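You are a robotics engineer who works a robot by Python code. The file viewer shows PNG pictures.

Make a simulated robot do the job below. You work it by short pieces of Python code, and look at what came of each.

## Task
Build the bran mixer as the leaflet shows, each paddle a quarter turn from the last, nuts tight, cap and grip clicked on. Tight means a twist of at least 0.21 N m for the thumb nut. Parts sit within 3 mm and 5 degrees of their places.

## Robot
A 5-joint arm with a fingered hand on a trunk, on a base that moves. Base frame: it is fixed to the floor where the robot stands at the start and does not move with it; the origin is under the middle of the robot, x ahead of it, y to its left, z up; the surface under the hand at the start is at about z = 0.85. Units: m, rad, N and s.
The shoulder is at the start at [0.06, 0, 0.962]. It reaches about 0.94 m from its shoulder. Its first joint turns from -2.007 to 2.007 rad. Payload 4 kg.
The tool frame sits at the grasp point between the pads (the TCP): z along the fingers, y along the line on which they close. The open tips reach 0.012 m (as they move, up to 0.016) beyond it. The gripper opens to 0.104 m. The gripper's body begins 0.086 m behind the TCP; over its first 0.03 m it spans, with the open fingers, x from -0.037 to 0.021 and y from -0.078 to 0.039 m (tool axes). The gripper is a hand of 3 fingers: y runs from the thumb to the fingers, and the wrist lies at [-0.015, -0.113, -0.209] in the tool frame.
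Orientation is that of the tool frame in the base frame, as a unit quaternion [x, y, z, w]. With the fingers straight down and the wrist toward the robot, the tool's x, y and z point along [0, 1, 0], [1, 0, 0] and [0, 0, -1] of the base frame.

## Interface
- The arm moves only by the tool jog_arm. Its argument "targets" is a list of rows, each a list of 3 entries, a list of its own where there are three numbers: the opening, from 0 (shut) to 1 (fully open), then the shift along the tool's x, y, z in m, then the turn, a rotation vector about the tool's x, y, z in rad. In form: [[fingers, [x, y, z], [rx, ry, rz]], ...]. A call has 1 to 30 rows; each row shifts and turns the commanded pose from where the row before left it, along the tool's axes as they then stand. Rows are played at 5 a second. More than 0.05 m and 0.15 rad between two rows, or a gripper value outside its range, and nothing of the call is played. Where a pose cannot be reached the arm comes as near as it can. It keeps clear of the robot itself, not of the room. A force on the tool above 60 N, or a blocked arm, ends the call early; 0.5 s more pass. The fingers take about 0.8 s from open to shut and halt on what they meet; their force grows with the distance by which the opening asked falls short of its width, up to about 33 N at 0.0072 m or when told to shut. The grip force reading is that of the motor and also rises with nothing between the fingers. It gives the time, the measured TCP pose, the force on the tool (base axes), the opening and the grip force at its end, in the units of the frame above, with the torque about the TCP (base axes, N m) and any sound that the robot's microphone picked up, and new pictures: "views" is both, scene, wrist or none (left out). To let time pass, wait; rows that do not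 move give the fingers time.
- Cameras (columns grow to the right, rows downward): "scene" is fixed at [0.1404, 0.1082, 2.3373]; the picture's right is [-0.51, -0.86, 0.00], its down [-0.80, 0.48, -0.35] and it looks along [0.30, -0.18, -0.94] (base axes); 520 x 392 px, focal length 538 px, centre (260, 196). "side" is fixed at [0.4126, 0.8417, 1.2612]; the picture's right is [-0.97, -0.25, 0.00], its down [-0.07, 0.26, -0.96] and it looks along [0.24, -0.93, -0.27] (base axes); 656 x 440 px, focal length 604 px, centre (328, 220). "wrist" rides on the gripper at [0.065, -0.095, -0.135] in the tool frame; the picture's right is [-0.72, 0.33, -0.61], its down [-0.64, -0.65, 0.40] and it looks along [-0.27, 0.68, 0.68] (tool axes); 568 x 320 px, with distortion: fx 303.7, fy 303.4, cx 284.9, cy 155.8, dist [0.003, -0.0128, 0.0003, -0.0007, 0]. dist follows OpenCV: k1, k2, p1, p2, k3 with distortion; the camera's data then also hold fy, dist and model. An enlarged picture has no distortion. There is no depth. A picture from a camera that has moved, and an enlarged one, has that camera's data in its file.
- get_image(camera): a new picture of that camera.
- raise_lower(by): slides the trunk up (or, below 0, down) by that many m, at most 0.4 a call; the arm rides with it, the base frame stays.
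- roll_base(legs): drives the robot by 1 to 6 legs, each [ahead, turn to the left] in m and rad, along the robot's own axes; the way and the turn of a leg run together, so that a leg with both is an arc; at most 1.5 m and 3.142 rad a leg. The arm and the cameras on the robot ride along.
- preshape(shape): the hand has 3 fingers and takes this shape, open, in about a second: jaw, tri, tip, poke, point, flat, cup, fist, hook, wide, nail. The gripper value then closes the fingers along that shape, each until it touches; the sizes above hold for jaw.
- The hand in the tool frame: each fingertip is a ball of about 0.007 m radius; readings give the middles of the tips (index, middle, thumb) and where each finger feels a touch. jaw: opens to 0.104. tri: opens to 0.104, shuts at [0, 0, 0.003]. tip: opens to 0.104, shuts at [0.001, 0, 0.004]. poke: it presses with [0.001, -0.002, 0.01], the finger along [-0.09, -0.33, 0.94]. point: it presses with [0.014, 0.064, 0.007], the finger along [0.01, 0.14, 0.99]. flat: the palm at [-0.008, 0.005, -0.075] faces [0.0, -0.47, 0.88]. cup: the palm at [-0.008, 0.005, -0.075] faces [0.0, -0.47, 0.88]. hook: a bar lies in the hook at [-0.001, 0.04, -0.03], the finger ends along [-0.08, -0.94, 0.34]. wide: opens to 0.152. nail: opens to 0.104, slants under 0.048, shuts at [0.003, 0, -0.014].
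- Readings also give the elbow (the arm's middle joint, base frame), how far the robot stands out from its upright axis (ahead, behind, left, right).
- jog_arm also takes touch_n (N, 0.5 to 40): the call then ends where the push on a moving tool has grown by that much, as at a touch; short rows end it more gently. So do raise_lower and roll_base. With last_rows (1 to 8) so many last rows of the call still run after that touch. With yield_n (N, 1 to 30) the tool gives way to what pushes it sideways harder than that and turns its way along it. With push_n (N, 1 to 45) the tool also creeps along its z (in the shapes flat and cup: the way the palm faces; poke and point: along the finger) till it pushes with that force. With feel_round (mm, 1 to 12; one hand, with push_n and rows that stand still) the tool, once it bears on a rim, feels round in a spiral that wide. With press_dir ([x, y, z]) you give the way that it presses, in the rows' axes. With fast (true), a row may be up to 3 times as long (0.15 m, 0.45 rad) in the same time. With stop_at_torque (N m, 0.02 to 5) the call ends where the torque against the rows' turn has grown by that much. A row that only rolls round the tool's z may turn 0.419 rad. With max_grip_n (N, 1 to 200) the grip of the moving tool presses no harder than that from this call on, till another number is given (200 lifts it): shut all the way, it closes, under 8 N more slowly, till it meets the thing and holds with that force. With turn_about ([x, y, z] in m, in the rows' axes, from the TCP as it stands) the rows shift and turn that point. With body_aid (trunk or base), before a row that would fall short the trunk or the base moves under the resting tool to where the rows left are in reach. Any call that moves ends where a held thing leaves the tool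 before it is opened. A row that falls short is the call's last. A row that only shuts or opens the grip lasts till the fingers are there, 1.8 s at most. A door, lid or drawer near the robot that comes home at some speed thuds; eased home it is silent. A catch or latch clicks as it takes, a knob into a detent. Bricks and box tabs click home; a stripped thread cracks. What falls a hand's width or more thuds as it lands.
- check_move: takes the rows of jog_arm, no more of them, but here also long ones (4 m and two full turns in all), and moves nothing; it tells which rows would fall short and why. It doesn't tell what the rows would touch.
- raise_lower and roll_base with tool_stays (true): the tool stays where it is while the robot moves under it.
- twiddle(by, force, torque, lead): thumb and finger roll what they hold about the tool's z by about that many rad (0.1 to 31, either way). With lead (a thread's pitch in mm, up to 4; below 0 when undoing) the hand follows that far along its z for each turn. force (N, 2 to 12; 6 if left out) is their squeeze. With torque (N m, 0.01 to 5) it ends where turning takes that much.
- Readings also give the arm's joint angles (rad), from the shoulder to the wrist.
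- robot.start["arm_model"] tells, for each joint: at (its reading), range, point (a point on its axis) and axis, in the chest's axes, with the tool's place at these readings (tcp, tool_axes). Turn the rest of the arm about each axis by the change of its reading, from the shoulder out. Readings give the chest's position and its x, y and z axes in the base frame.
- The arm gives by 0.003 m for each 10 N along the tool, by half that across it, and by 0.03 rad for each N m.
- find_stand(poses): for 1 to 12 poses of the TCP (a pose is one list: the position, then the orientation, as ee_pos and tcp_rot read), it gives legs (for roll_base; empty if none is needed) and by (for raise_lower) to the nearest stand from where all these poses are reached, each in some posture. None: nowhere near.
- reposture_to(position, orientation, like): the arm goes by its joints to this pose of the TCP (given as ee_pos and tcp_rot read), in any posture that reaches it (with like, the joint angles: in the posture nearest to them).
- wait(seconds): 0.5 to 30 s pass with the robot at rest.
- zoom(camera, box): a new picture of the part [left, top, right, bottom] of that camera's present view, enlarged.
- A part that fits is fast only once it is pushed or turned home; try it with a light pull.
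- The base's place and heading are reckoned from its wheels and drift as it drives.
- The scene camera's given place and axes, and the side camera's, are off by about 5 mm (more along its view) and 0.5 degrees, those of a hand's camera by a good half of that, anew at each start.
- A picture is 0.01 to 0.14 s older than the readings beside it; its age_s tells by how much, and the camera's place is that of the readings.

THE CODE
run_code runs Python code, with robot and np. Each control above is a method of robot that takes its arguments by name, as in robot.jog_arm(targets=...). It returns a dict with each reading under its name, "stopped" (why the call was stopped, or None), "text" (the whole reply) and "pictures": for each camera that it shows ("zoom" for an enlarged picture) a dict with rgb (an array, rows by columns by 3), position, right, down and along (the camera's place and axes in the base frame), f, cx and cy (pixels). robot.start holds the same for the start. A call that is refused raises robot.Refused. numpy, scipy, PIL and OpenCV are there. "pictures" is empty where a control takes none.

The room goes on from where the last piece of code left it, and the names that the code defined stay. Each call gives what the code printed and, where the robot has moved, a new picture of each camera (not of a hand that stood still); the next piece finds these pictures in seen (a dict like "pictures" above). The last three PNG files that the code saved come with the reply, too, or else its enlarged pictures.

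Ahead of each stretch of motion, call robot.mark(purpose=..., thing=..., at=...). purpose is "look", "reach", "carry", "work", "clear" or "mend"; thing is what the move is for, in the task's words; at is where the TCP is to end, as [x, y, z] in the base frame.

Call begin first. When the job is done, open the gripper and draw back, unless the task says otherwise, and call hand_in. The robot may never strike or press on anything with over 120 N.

Request:
begin()

```text
The code runs in /workdir/runs/start0.
t: 0.0
ee_pos: [0.2903, -0.5802, 1.0198]
tcp_rot: [0.983, 0.182, -0.004, 0.001]
ft_force: [0.3, 0.0, 0.6]
moment: [0.02, 0.0, 0.03]
finger_gap: 0.1039
finger_force: 0.0
shape: jaw
fingertips: [[0.0056, 0.0579, 0.0034], [-0.0107, 0.0584, 0.0042], [-0.0002, -0.0587, 0.002]]
joint angles: [1.218, 0.363, 0.0, 1.417, 0.0, 0.716, -0.014]
elbow: [0.114, -0.1451, 1.2643]
trunk travel left (down, up): [-0.475, 0.515]
robot x, y, heading: [0.003, -0.0011, 0.001]
stands out: [0.33, 0.286, 0.326, 0.658]
chest position: [0.001, -0.0003, 0.9626]
chest axes: [[1.0, 0.0, 0.0], [0.0, 1.0, 0.0001], [0.0, -0.0001, 1.0]]
at 0 s; pictures: scene, wrist, side
```

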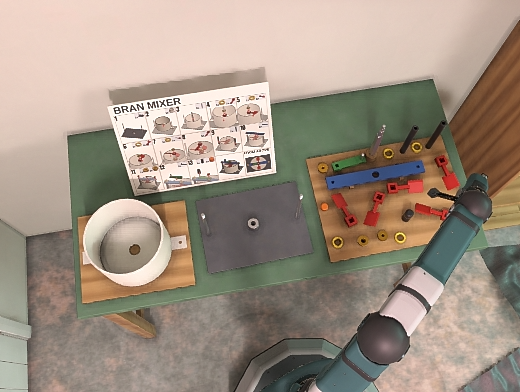

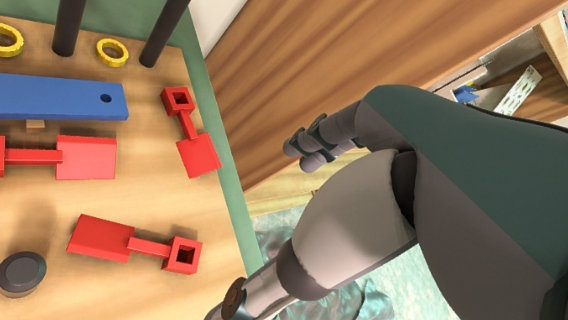

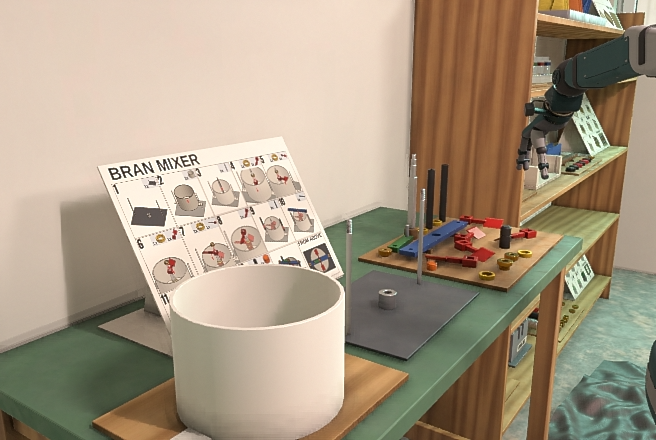

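```python
from PIL import Image
import cv2
def save(p,name,scale=1):
    im=Image.fromarray(p['rgb'] if isinstance(p,dict) else p)
    if scale!=1: im=im.resize((int(im.width*scale),int(im.height*scale)),Image.LANCZOS)
    im.save(name)
print(robot.start.keys())
print(robot.start['arm_model'])
r=robot.zoom(camera='scene',box=[100,60,290,205]); save(r['pictures']['zoom'],'z1.png',2); print(r['pictures']['zoom']['rgb'].shape, r['text'])
r=robot.zoom(camera='side',box=[90,125,350,300]); save(r['pictures']['zoom'],'z2.png',2)
r=robot.zoom(camera='scene',box=[295,110,485,270]); save(r['pictures']['zoom'],'z3.png',2)
```

```text
dict_keys(['stopped', 'text', 't', 'ee_pos', 'tcp_rot', 'ft_force', 'moment', 'finger_gap', 'finger_force', 'shape', 'fingertips', 'joint angles', 'elbow', 'trunk travel left (down, up)', 'robot x, y, heading', 'stands out', 'chest position', 'chest axes', 'pictures', 'arm_model'])
{'at': [1.21737, 0.36303, 0.0, 1.41703, 0.0, 0.71558, -0.01414], 'range': [[-1.95477, 1.95477], [-0.31416, 2.70526], [0.0, 0.0], [0.03491, 2.56563], [0.0, 0.0], [-2.00713, 2.00713], [-3.00197, 3.00197]], 'point': [[0.06, 0.0001, -0.0999], [0.06, 0.0001, 0.0001], [0.0725, -0.0339, 0.0952], [0.1138, -0.1458, 0.304], [0.1549, -0.2572, 0.317], [0.2366, -0.4785, 0.2669], [0.2511, -0.518, 0.211]], 'axis': [[0.0, -0.0001, -1.0], [0.9382, 0.3461, 0.0], [0.0, 0.0, 0.0], [0.9382, 0.3461, 0.0], [0.0, 0.0, 0.0], [0.9382, 0.3461, 0.0], [0.2083, -0.5647, -0.7986]], 'slides': [False, False, False, False, False, False, False], 'tcp': [0.2895, -0.5798, 0.0576], 'tool_axes': [[0.9342, 0.3567, -0.0086], [0.3567, -0.9342, 0.0001], [-0.008, -0.0031, -1.0]]}
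(392, 520, 3) 2.70 times; it has an f, cx and cy of its own
at 0 s; pictures: z1.png, z2.png, z3.png
```

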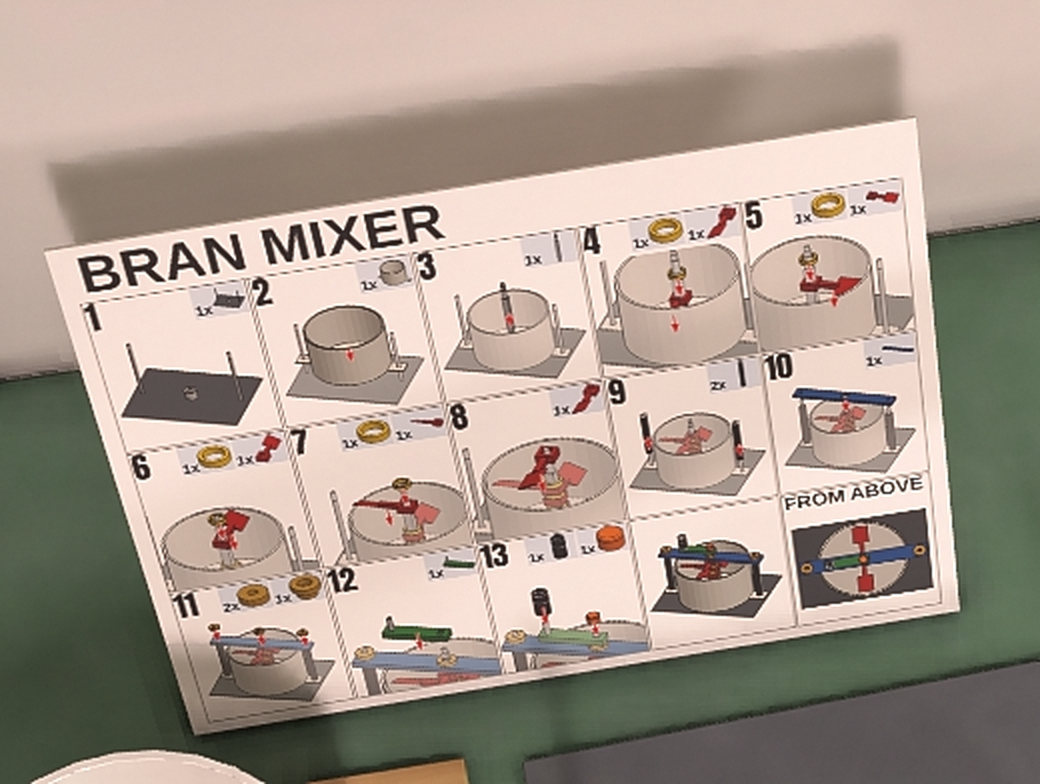

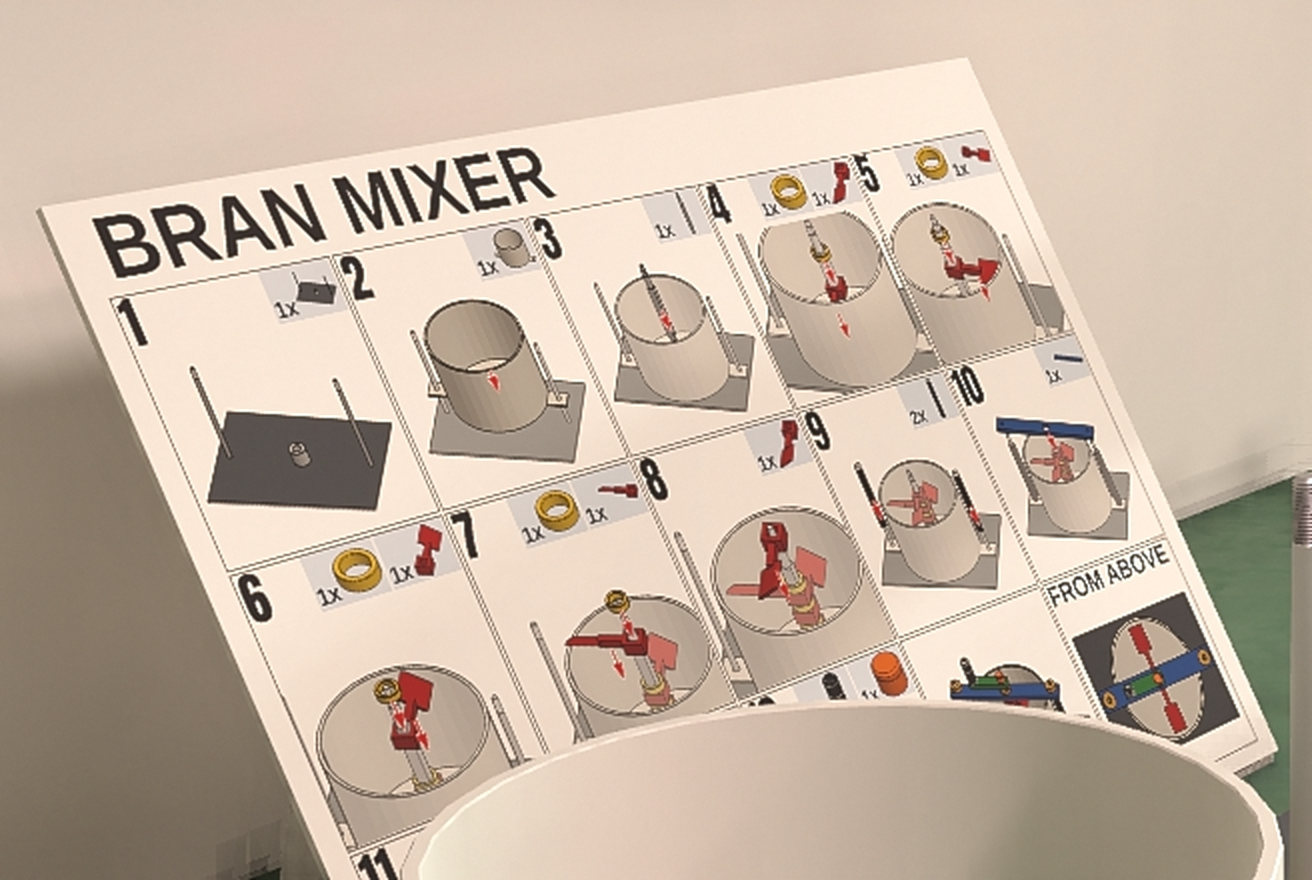

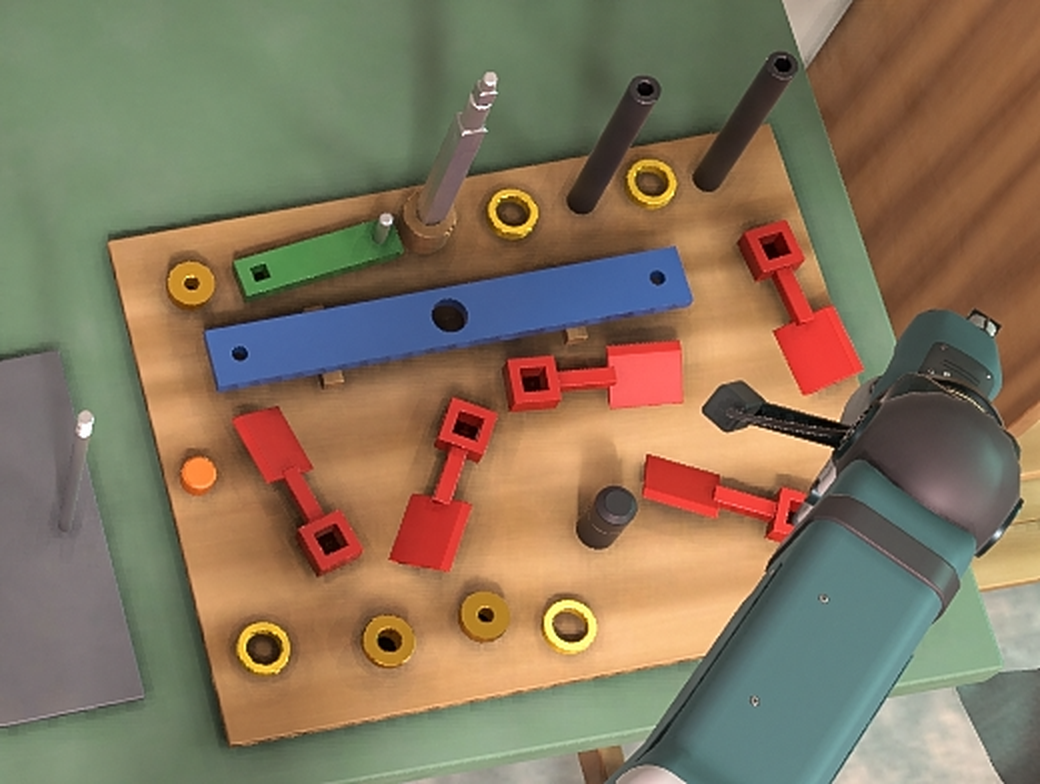

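```python
def Z(cam,box):
    return robot.zoom(camera=cam,box=list(box))['pictures']['zoom']
save(Z('scene',[200,92,272,146]),'z1.png',2)
save(Z('scene',[120,130,206,196]),'z2.png',2)
save(Z('scene',[185,122,280,190]),'z3.png',2)
```

```text
at 0 s; pictures: z1.png, z2.png, z3.png
```

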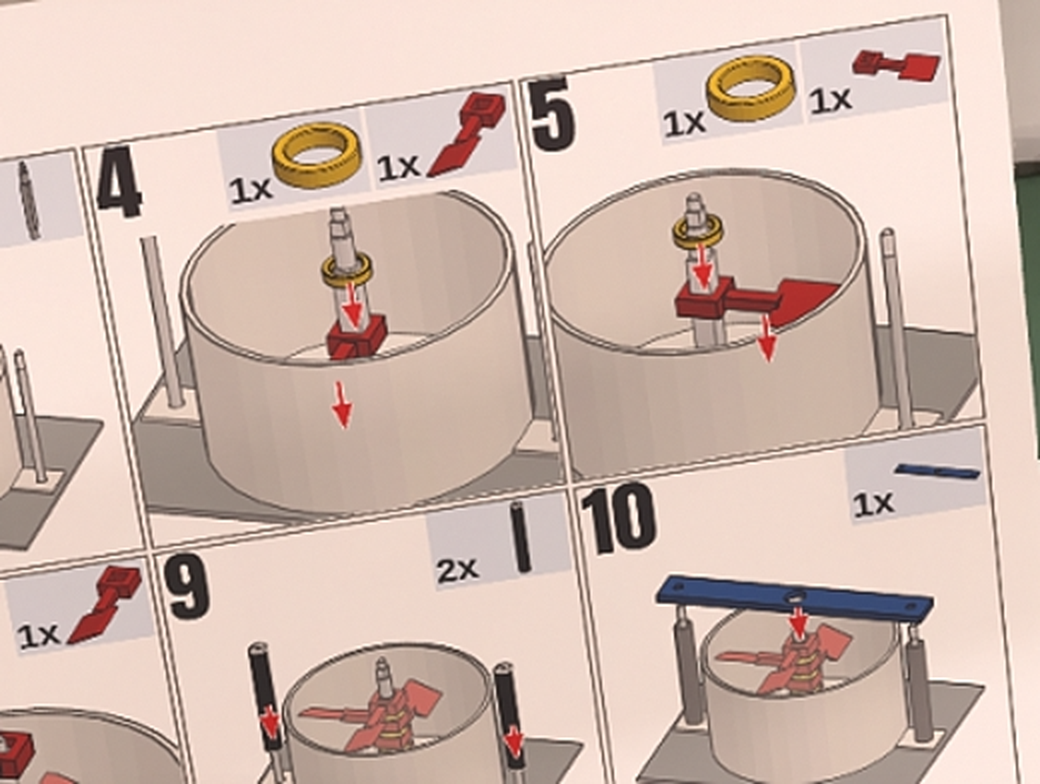

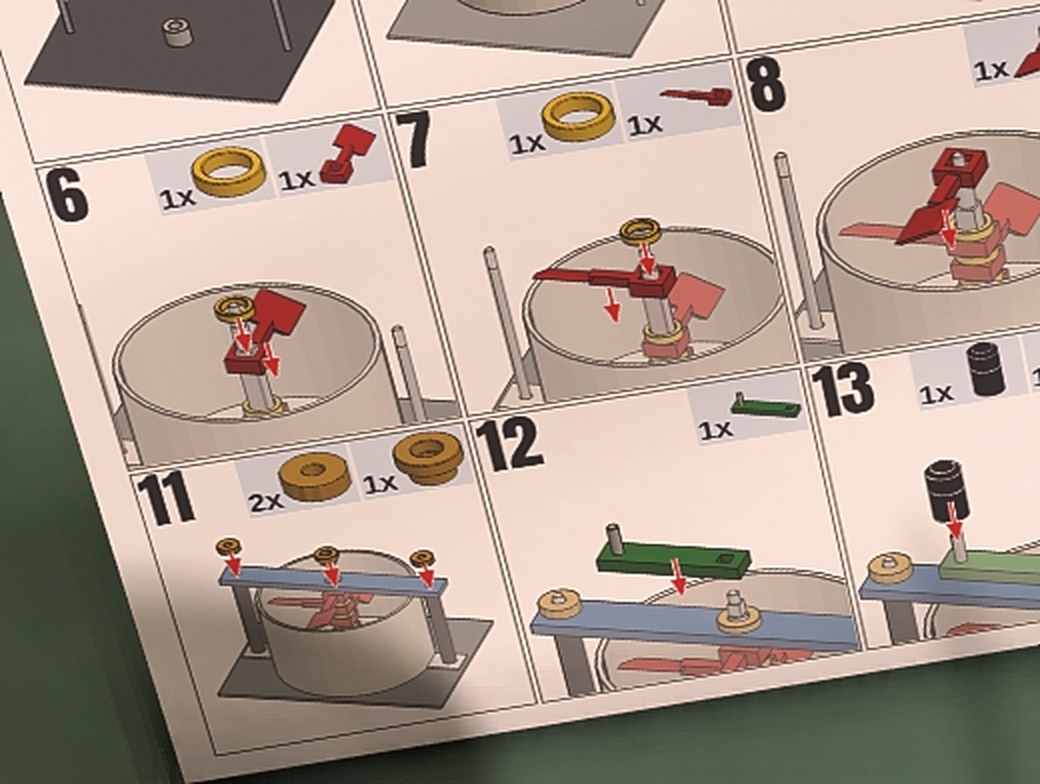

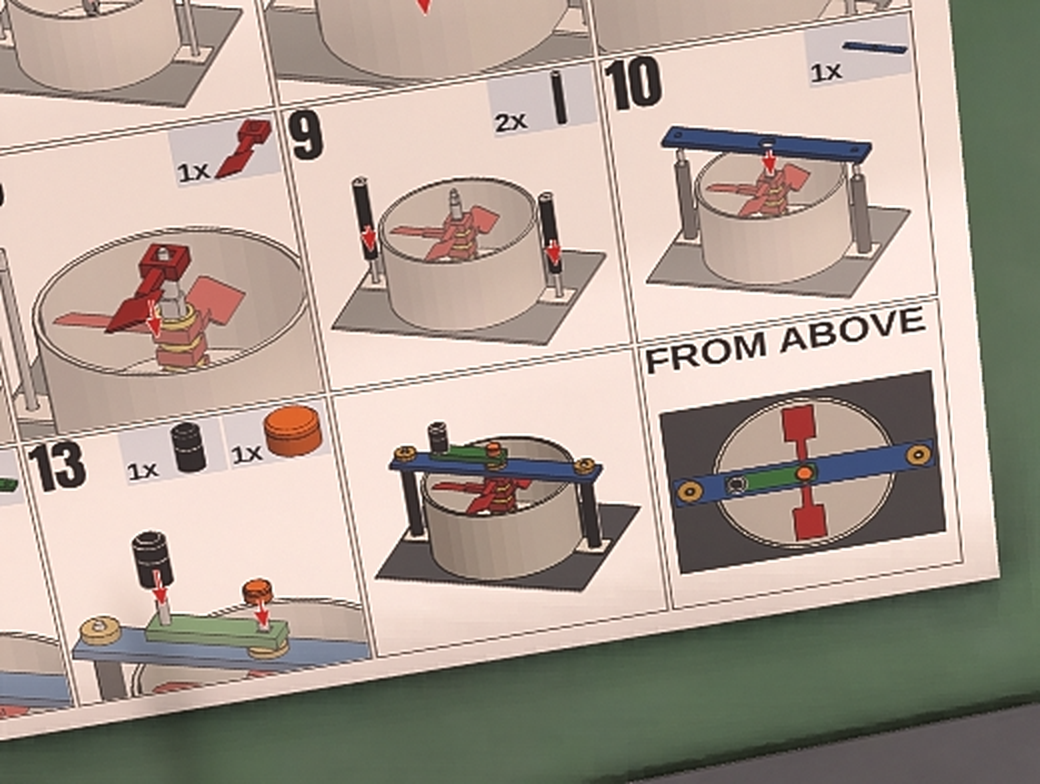

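```python
save(Z('side',[205,145,310,215]),'z1.png',2)
save(Z('side',[135,210,245,290]),'z2.png',2)
save(Z('side',[225,195,345,280]),'z3.png',2)
```

```text
at 0 s; pictures: z1.png, z2.png, z3.png
```

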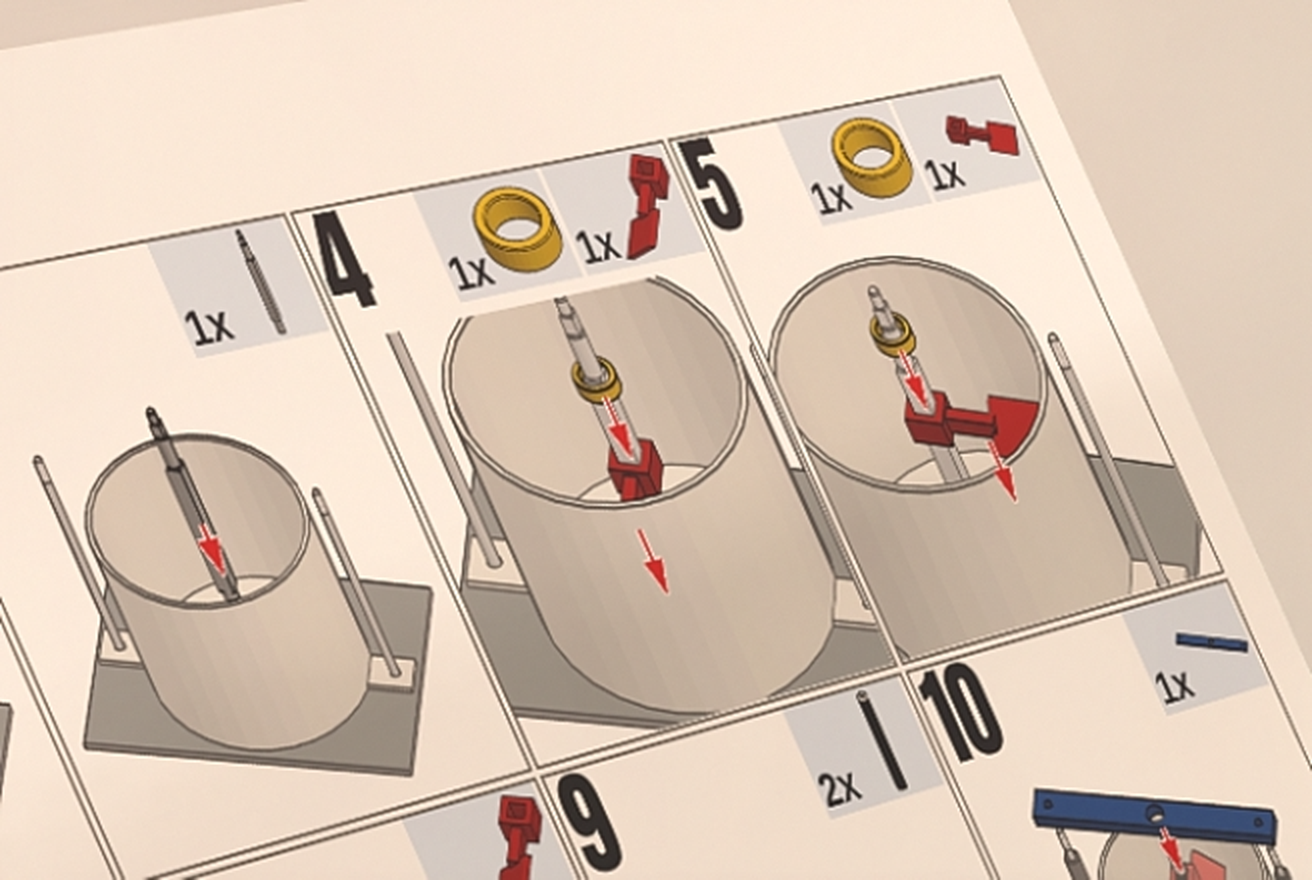

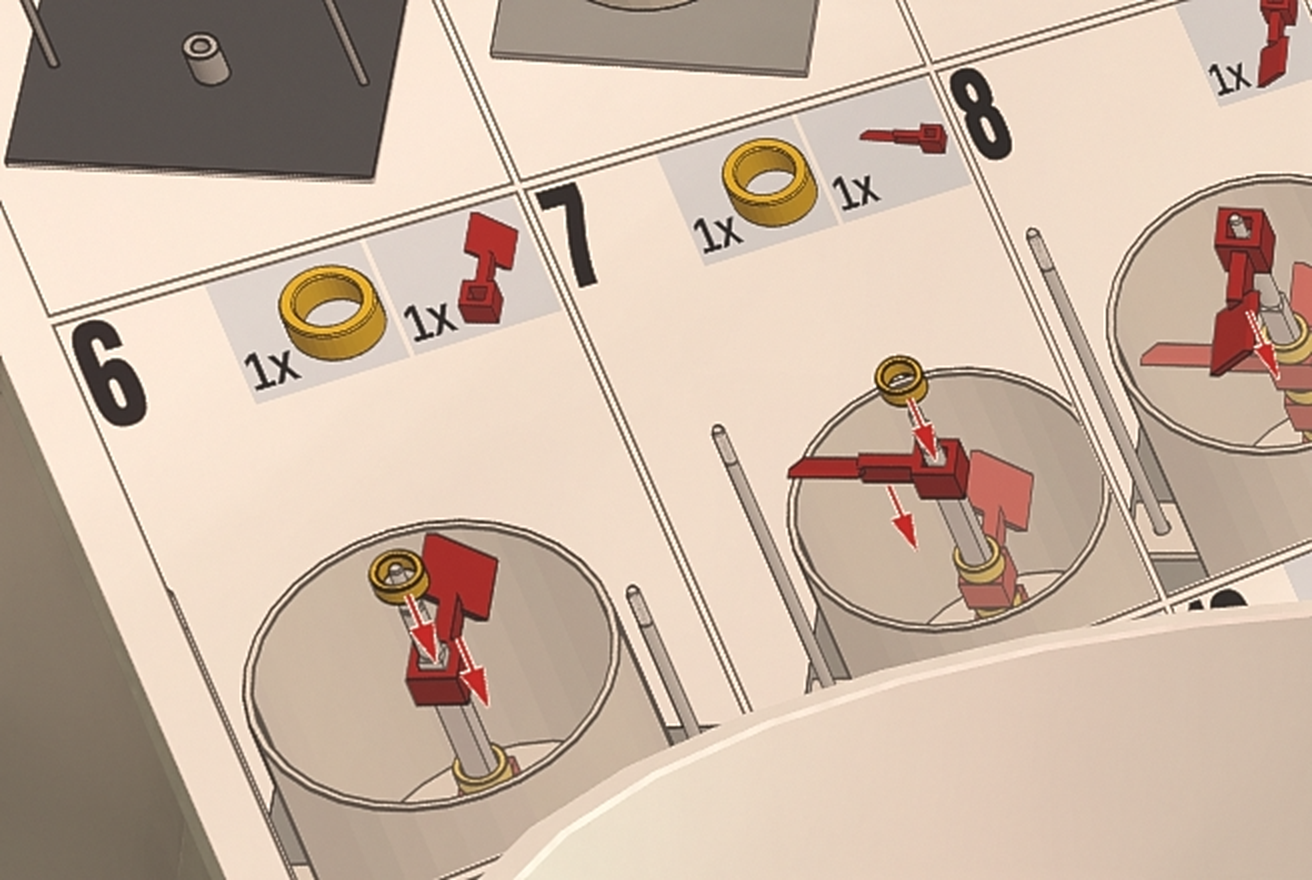

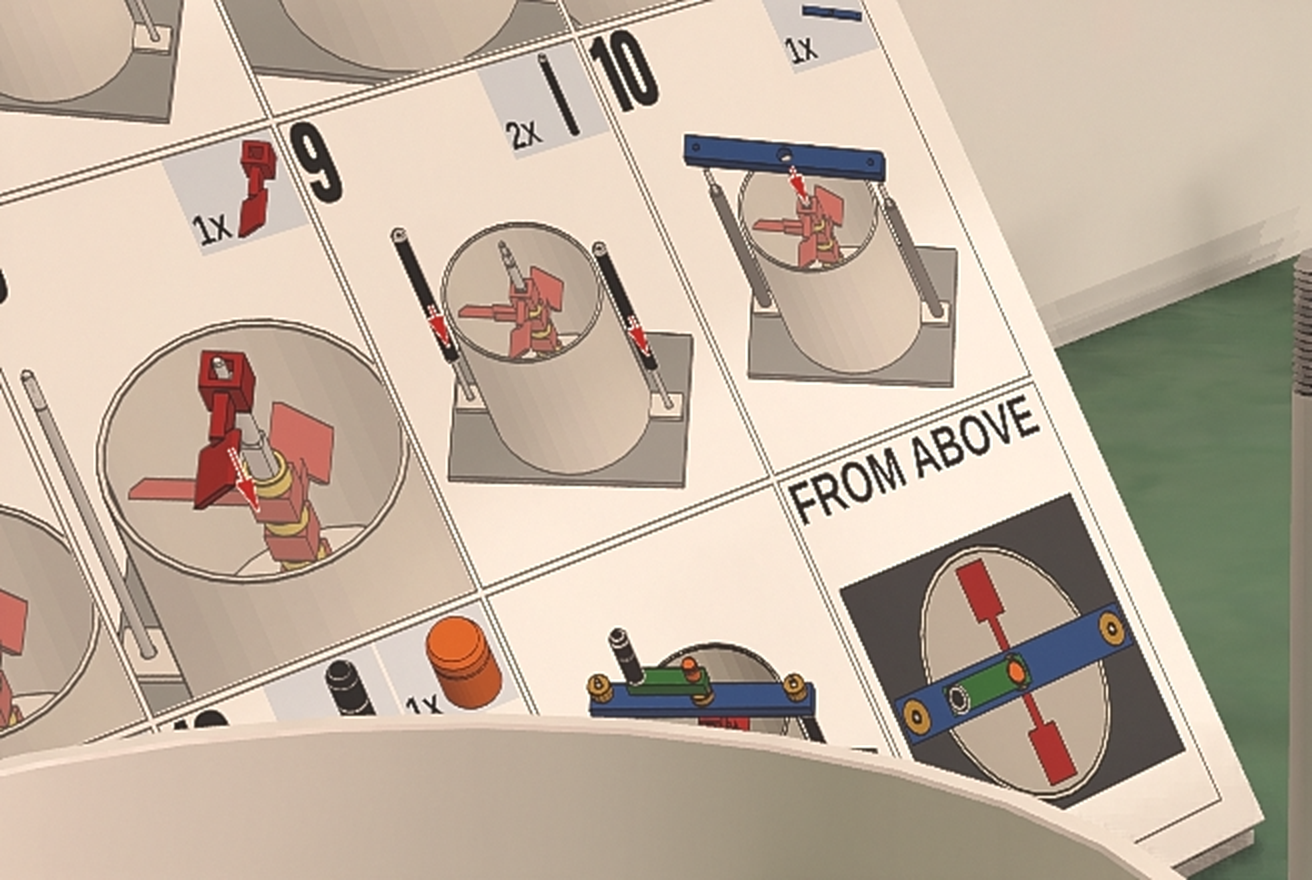

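```python
ZZ={}
def Zs(name,cam,box,fn,scale=2):
    p=Z(cam,box); ZZ[name]=p; save(p,fn,scale); return p
Zs('tub','scene',[65,185,205,295],'z1.png')
Zs('base','scene',[190,175,320,275],'z2.png')
Zs('sideparts','side',[350,145,570,295],'z3.png')
for k in ZZ: print(k,{a:b for a,b in ZZ[k].items() if a!='rgb'})
print({a:b for a,b in robot.start['pictures']['wrist'].items() if a!='rgb'})
```

```text
tub {'position': array([0.1404, 0.1082, 2.3373]), 'right': array([-0.5129, -0.8585,  0.    ]), 'down': array([-0.8031,  0.4798, -0.3532]), 'along': array([ 0.3032, -0.1812, -0.9355]), 'f': 1919.0, 'cx': 705.5, 'cy': 39.2, 'age_s': 0.038}
base {'position': array([0.1404, 0.1082, 2.3373]), 'right': array([-0.5129, -0.8585,  0.    ]), 'down': array([-0.8031,  0.4798, -0.3532]), 'along': array([ 0.3032, -0.1812, -0.9355]), 'f': 2110.9, 'cx': 279.6, 'cy': 82.3, 'age_s': 0.038}
sideparts {'position': array([0.4126, 0.8417, 1.2612]), 'right': array([-0.9694, -0.2454,  0.    ]), 'down': array([-0.0651,  0.2573, -0.9641]), 'along': array([ 0.2366, -0.9347, -0.2654]), 'f': 1773.0, 'cx': -59.2, 'cy': 220.0, 'age_s': 0.04}
{'position': array([ 0.317 , -0.4676,  1.154 ]), 'right': array([-0.5514, -0.5591,  0.6192]), 'down': array([-0.8341,  0.3816, -0.3982]), 'along': array([-0.0137, -0.736 , -0.6768]), 'f': 303.7, 'cx': 284.9, 'cy': 155.8, 'fy': 303.4, 'dist': array([ 0.003 , -0.0128,  0.0003, -0.0007,  0.    ]), 'model': 'radial', 'age_s': 0.019}
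at 0 s; pictures: z1.png, z2.png, z3.png
```

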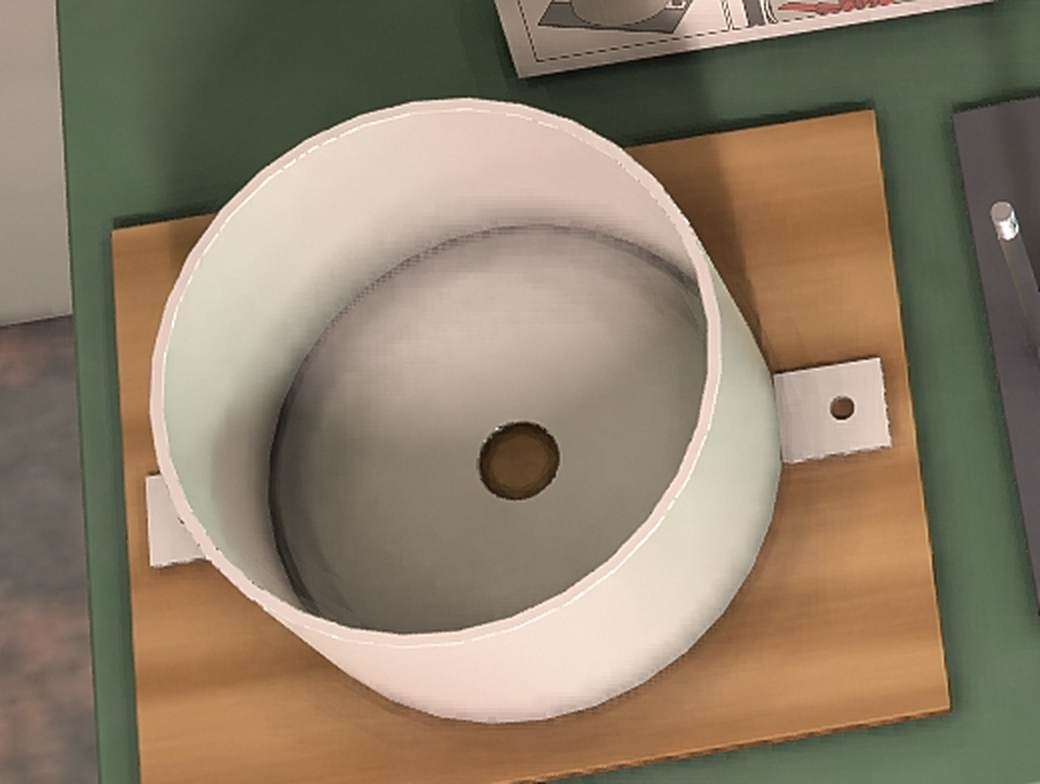

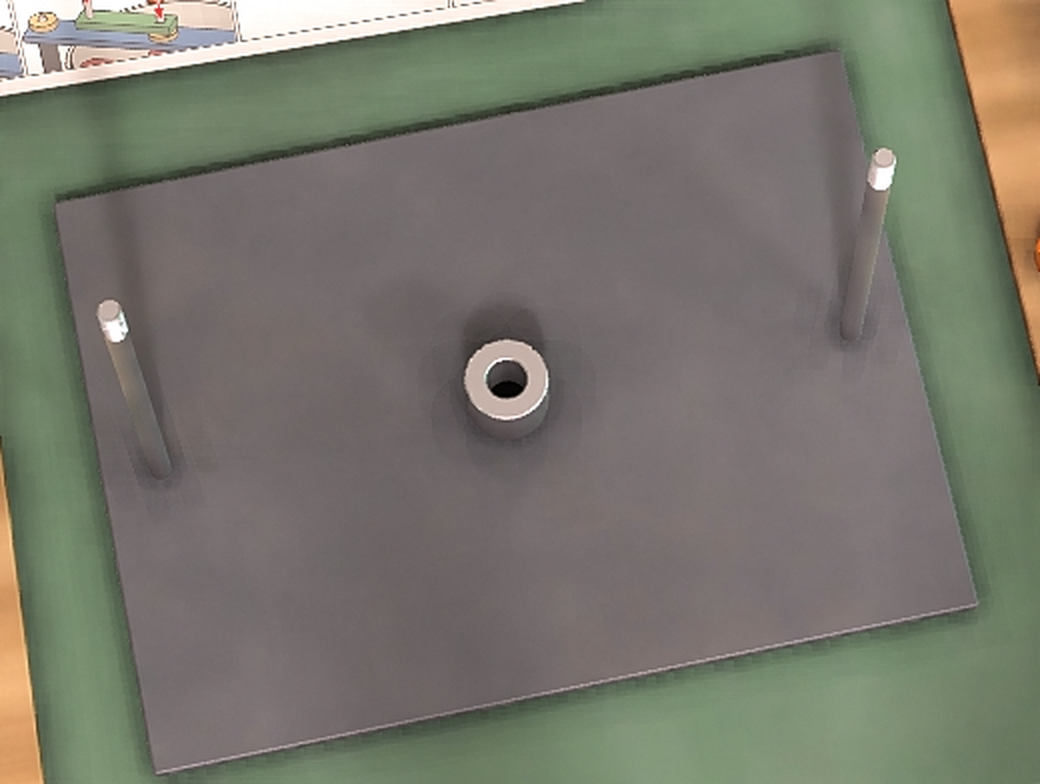

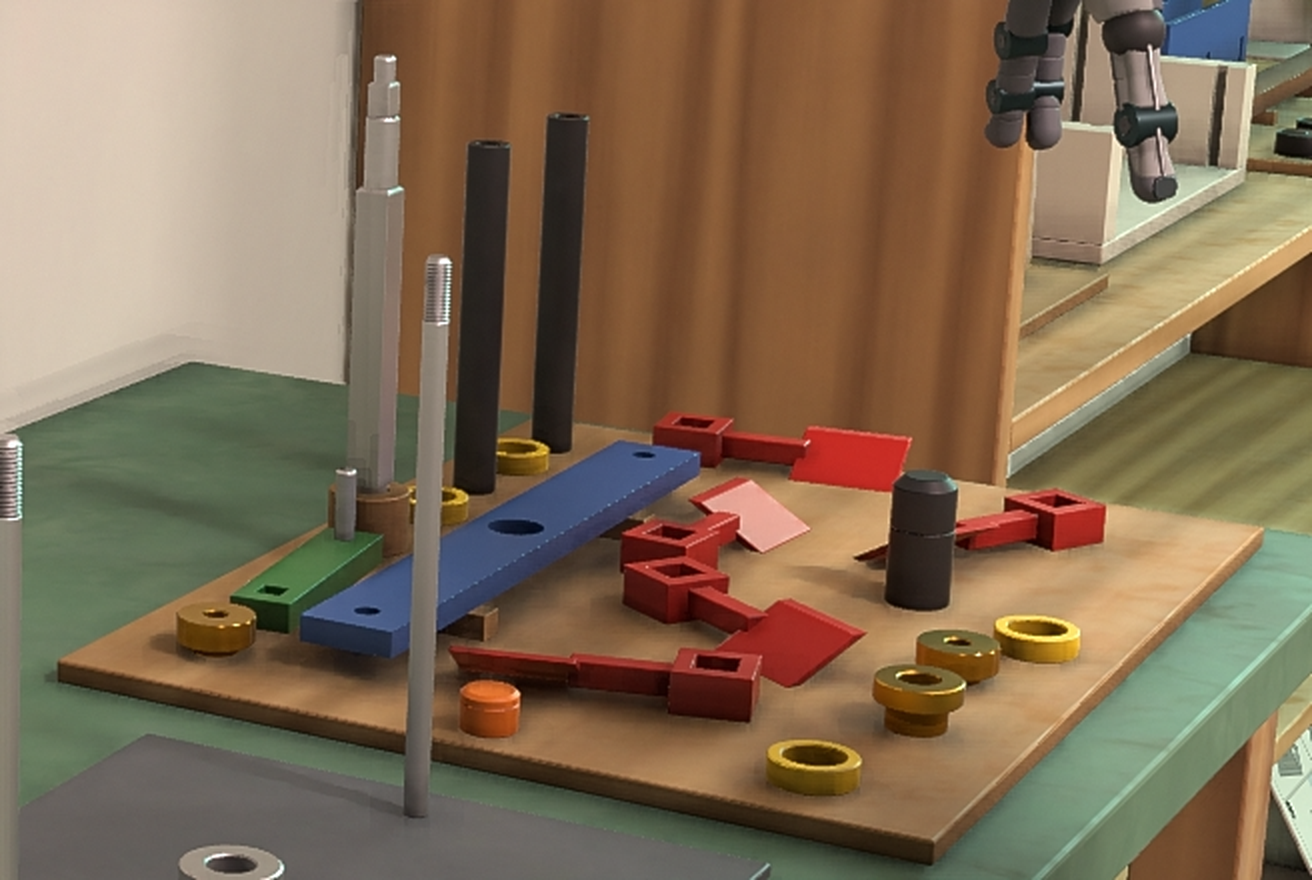

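```python
import time, pickle
from scipy.spatial.transform import Rotation as Rot
from scipy.optimize import least_squares
from scipy import ndimage as ndi
from PIL import ImageDraw
np.set_printoptions(precision=4,suppress=True,linewidth=160)
A=np.array
def orth(M):
    u,s,vt=np.linalg.svd(M); return u@vt
def camRp(p):
    return orth(np.stack([p['right'],p['down'],p['along']],1)),A(p['position'],float)
SIZE={'scene':(520,392),'side':(656,440),'wrist':(568,320)}
def ZC(cam,u,v,k=6):
    W,H=SIZE[cam]; w,h=W/k/2,H/k/2
    u=min(max(u,w),W-w); v=min(max(v,h),H-h)
    p=robot.zoom(camera=cam,box=[u-w,v-h,u+w,v+h])['pictures']['zoom']; p['cam']=cam; return p
t0=time.time()
ZZ['a']=ZC('side',440,245); save(ZZ['a'],'z1.png',2)
ZZ['b']=ZC('side',500,245); save(ZZ['b'],'z2.png',2)
ZZ['c']=ZC('side',425,180); save(ZZ['c'],'z3.png',2)
print(time.time()-t0)
for k in 'abc': print(ZZ[k]['f'],ZZ[k]['cx'],ZZ[k]['cy'])
```

```text
4.025254726409912
3623.4 -343.4 70.1
3623.4 -703.1 70.1
3623.4 -253.5 459.8
at 0 s; pictures: z1.png, z2.png, z3.png
```

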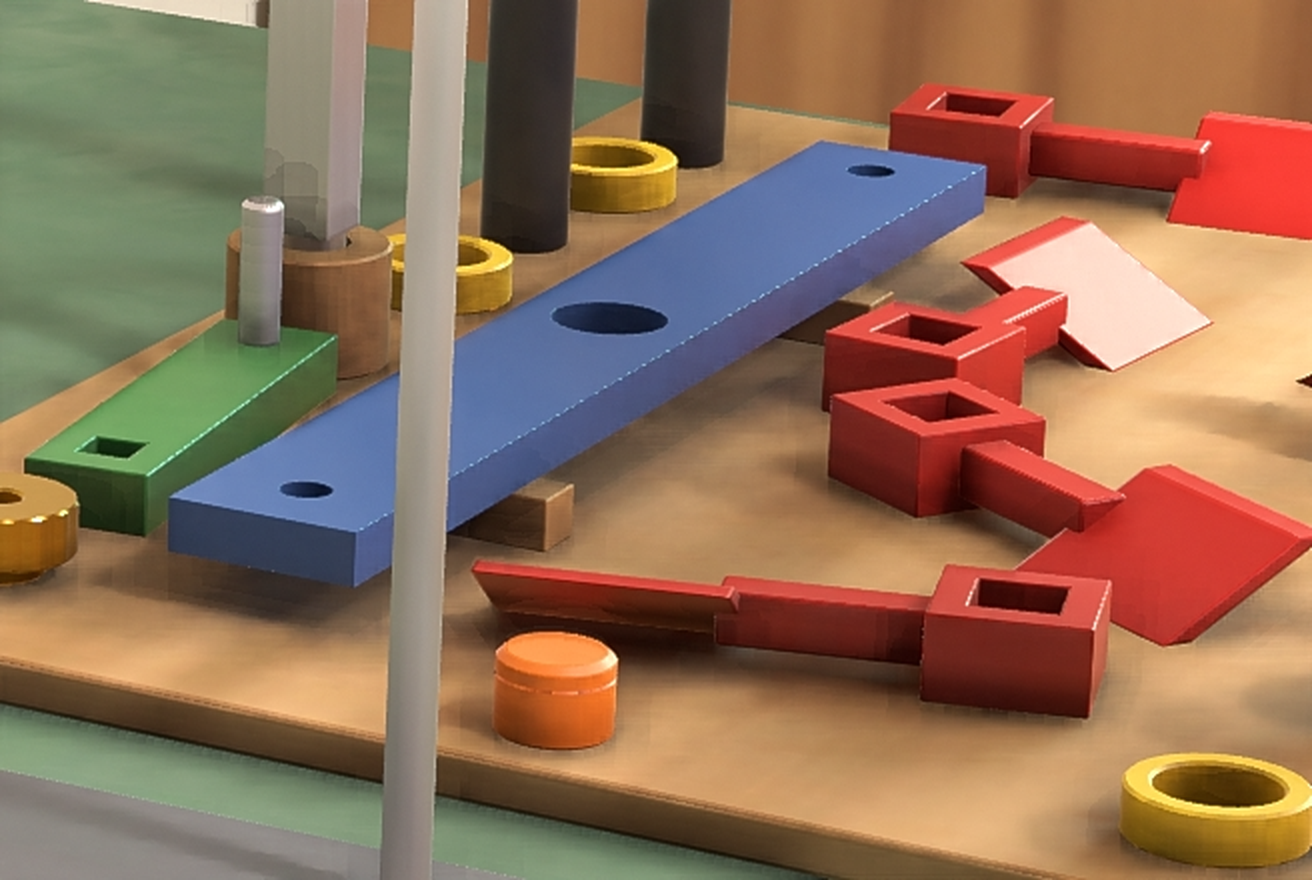

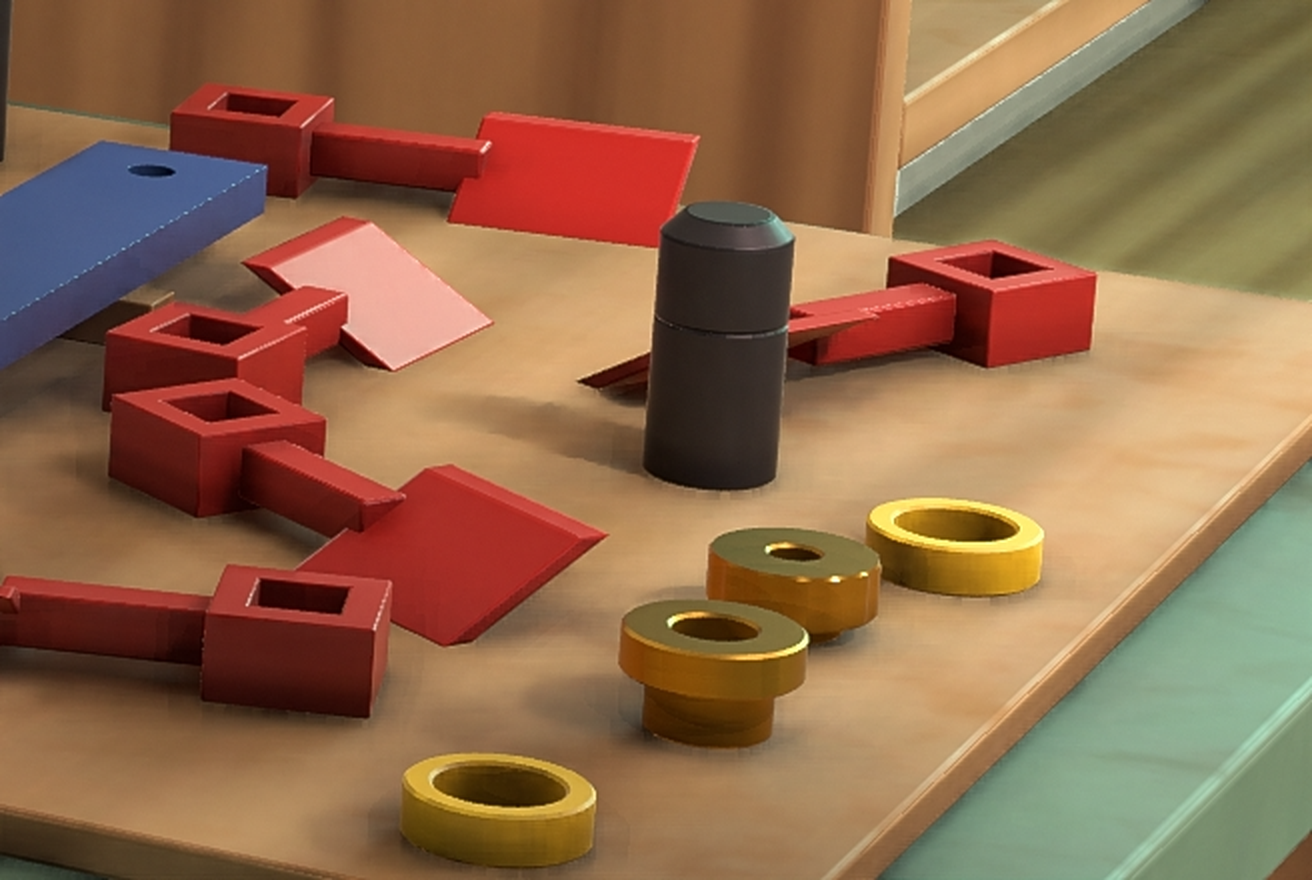

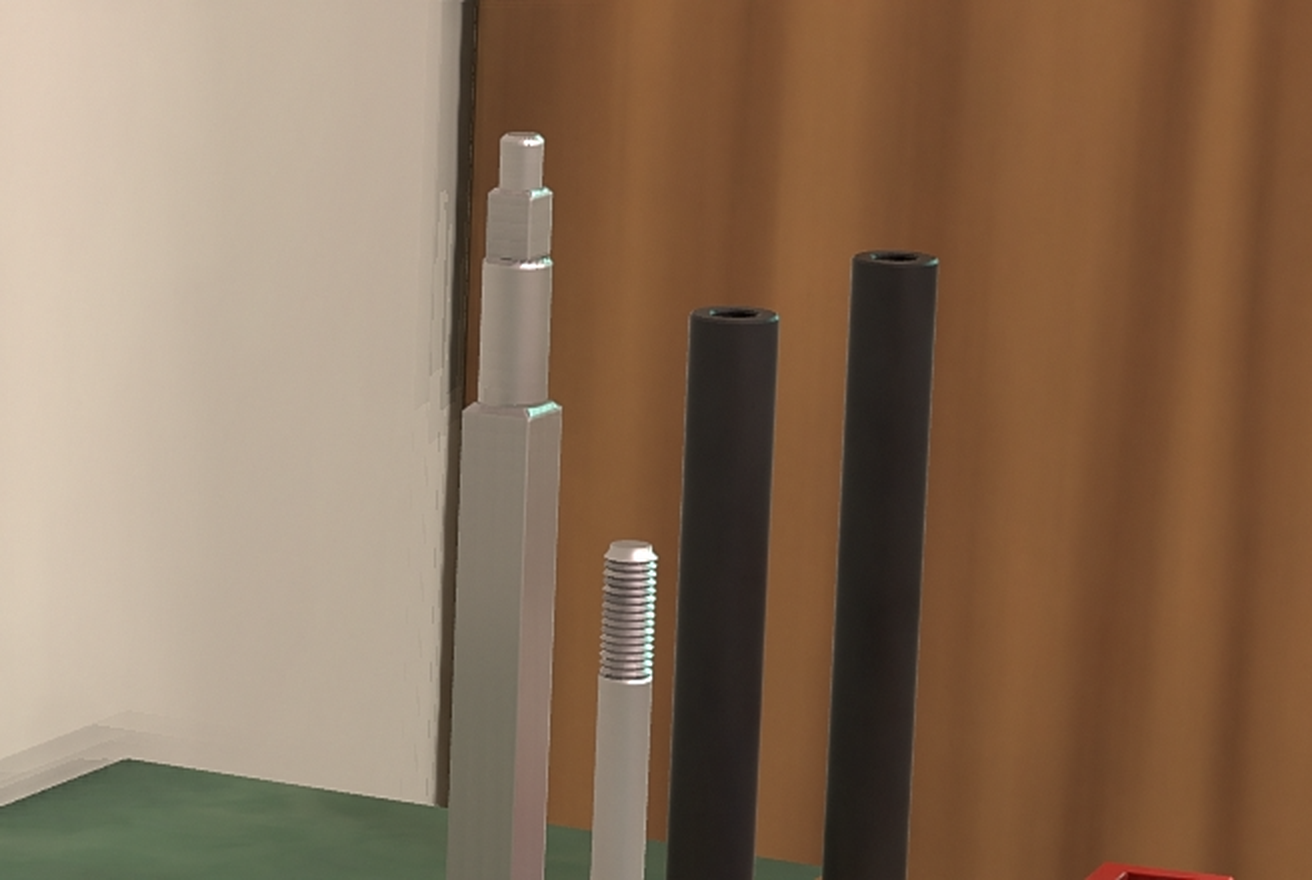

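```python
F0={}
for c in ['scene','side']:
    p=robot.start['pictures'][c]; F0[c]=(p['f'],p['cx'],p['cy']); print(c,F0[c])
def mosaic(cam,u0,v0,u1,v1):
    W,H=SIZE[cam]; f0,cx0,cy0=F0[cam]; k=6
    w,h=W/k-2,H/k-2
    nu=int(np.ceil((u1-u0)/w)); nv=int(np.ceil((v1-v0)/h))
    out=np.zeros((int((v1-v0)*k),int((u1-u0)*k),3),np.uint8)
    f=f0*k; cx=(cx0-u0)*k; cy=(cy0-v0)*k
    for j in range(nv):
        for i in range(nu):
            p=ZC(cam,u0+(i+.5)*w,v0+(j+.5)*h)
            s=f/p['f']
            # edge convention: U=(u-pcx)*s+cx ; index = coord-0.5
            M=A([[s,0,(0.5-p['cx'])*s+cx-0.5],[0,s,(0.5-p['cy'])*s+cy-0.5]])
            im=cv2.warpAffine(p['rgb'],M,(out.shape[1],out.shape[0]),flags=cv2.INTER_CUBIC)
            m=np.zeros(p['rgb'].shape[:2],np.uint8); m[3:-3,3:-3]=1
            m=cv2.warpAffine(m,M,(out.shape[1],out.shape[0]),flags=cv2.INTER_NEAREST)>0
            out[m]=im[m]
    q=dict(p); q.update(rgb=out,f=f,cx=cx,cy=cy); return q
MS=mosaic('scene',66,76,488,326)
MD=mosaic('side',90,140,600,440)
pickle.dump((MS,MD),open('mos0.pkl','wb'))
def crop(p,x0,y0,x1,y1,s=1):
    x0,y0,x1,y1=[int(round(a)) for a in (x0,y0,x1,y1)]
    im=Image.fromarray(p['rgb']).crop((x0,y0,x1,y1))
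    if s!=1: im=im.resize((int(im.width*s),int(im.height*s)),Image.BICUBIC)
    q=dict(p); q.update(rgb=A(im),f=p['f']*s,cx=(p['cx']-x0)*s,cy=(p['cy']-y0)*s); return q
ZZ['bs']=crop(MS,1420,230,2420,1150,1.3); save(ZZ['bs'],'z1.png')
print(MS['rgb'].shape,MD['rgb'].shape)
```

```text
scene (538.5, 260.0, 196.0)
side (604.4, 328.0, 220.0)
(1500, 2532, 3) (1800, 3060, 3)
at 0 s; pictures: z1.png
```

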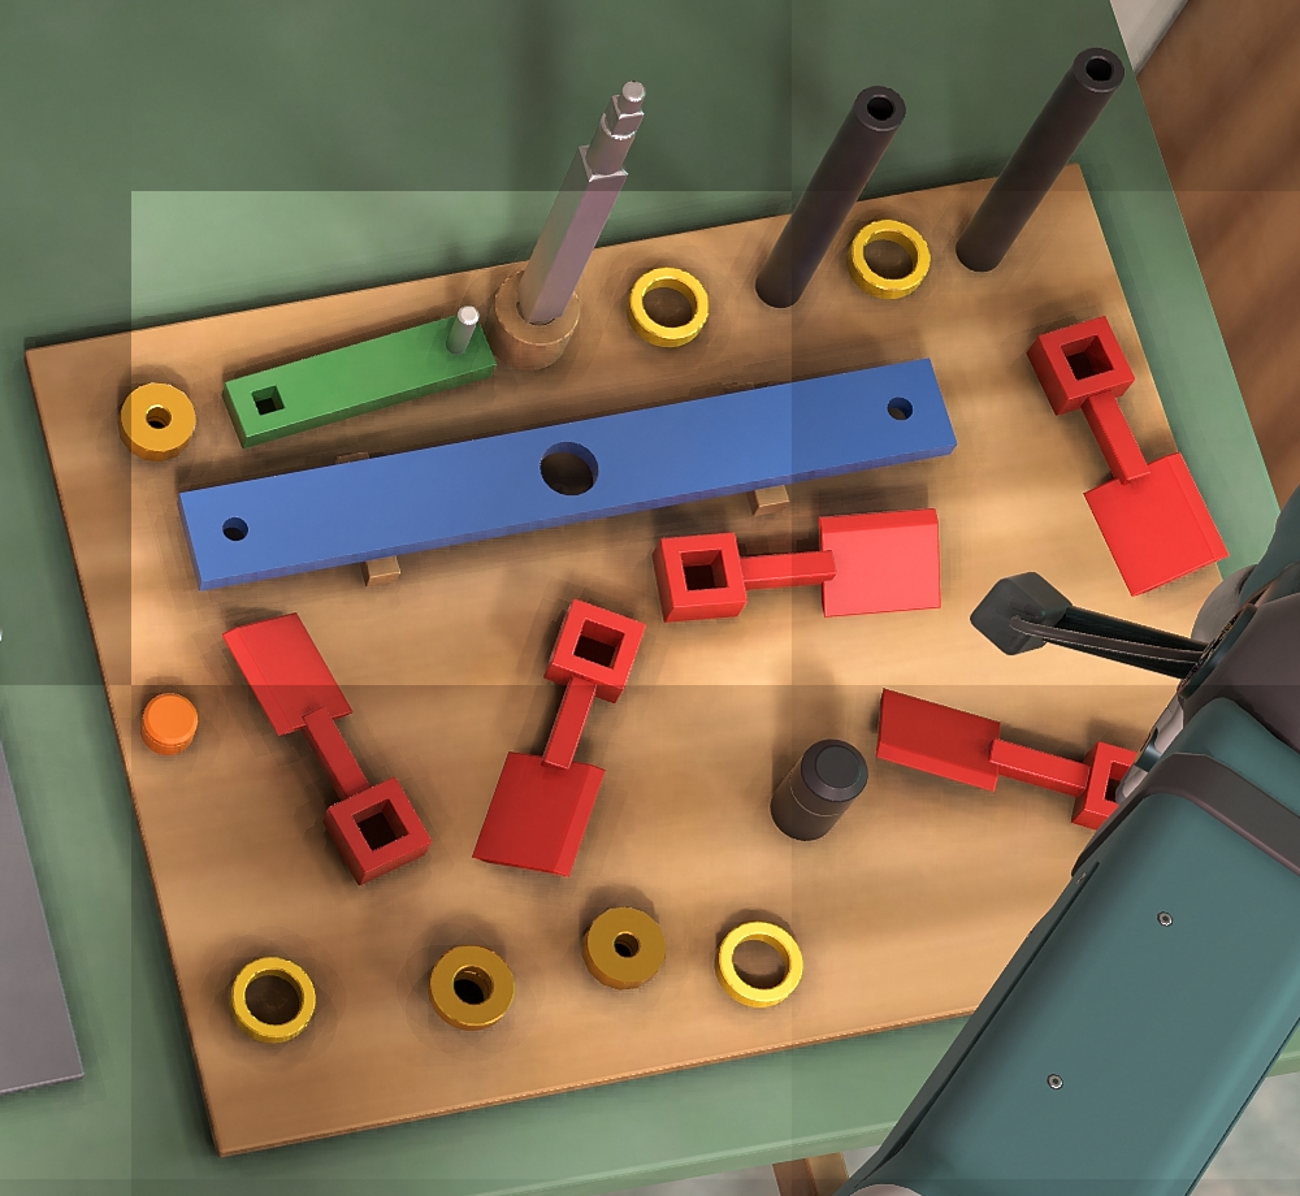

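```python
ZZ['db']=crop(MD,1400,350,2400,1400,1.2); save(ZZ['db'],'z1.png')
ZZ['dt']=crop(MD,0,650,2000,1800,0.65); save(ZZ['dt'],'z2.png')
ZZ['dh']=ZC('side',560,120,4); save(ZZ['dh'],'z3.png',2)
```

```text
at 0 s; pictures: z1.png, z2.png, z3.png
```

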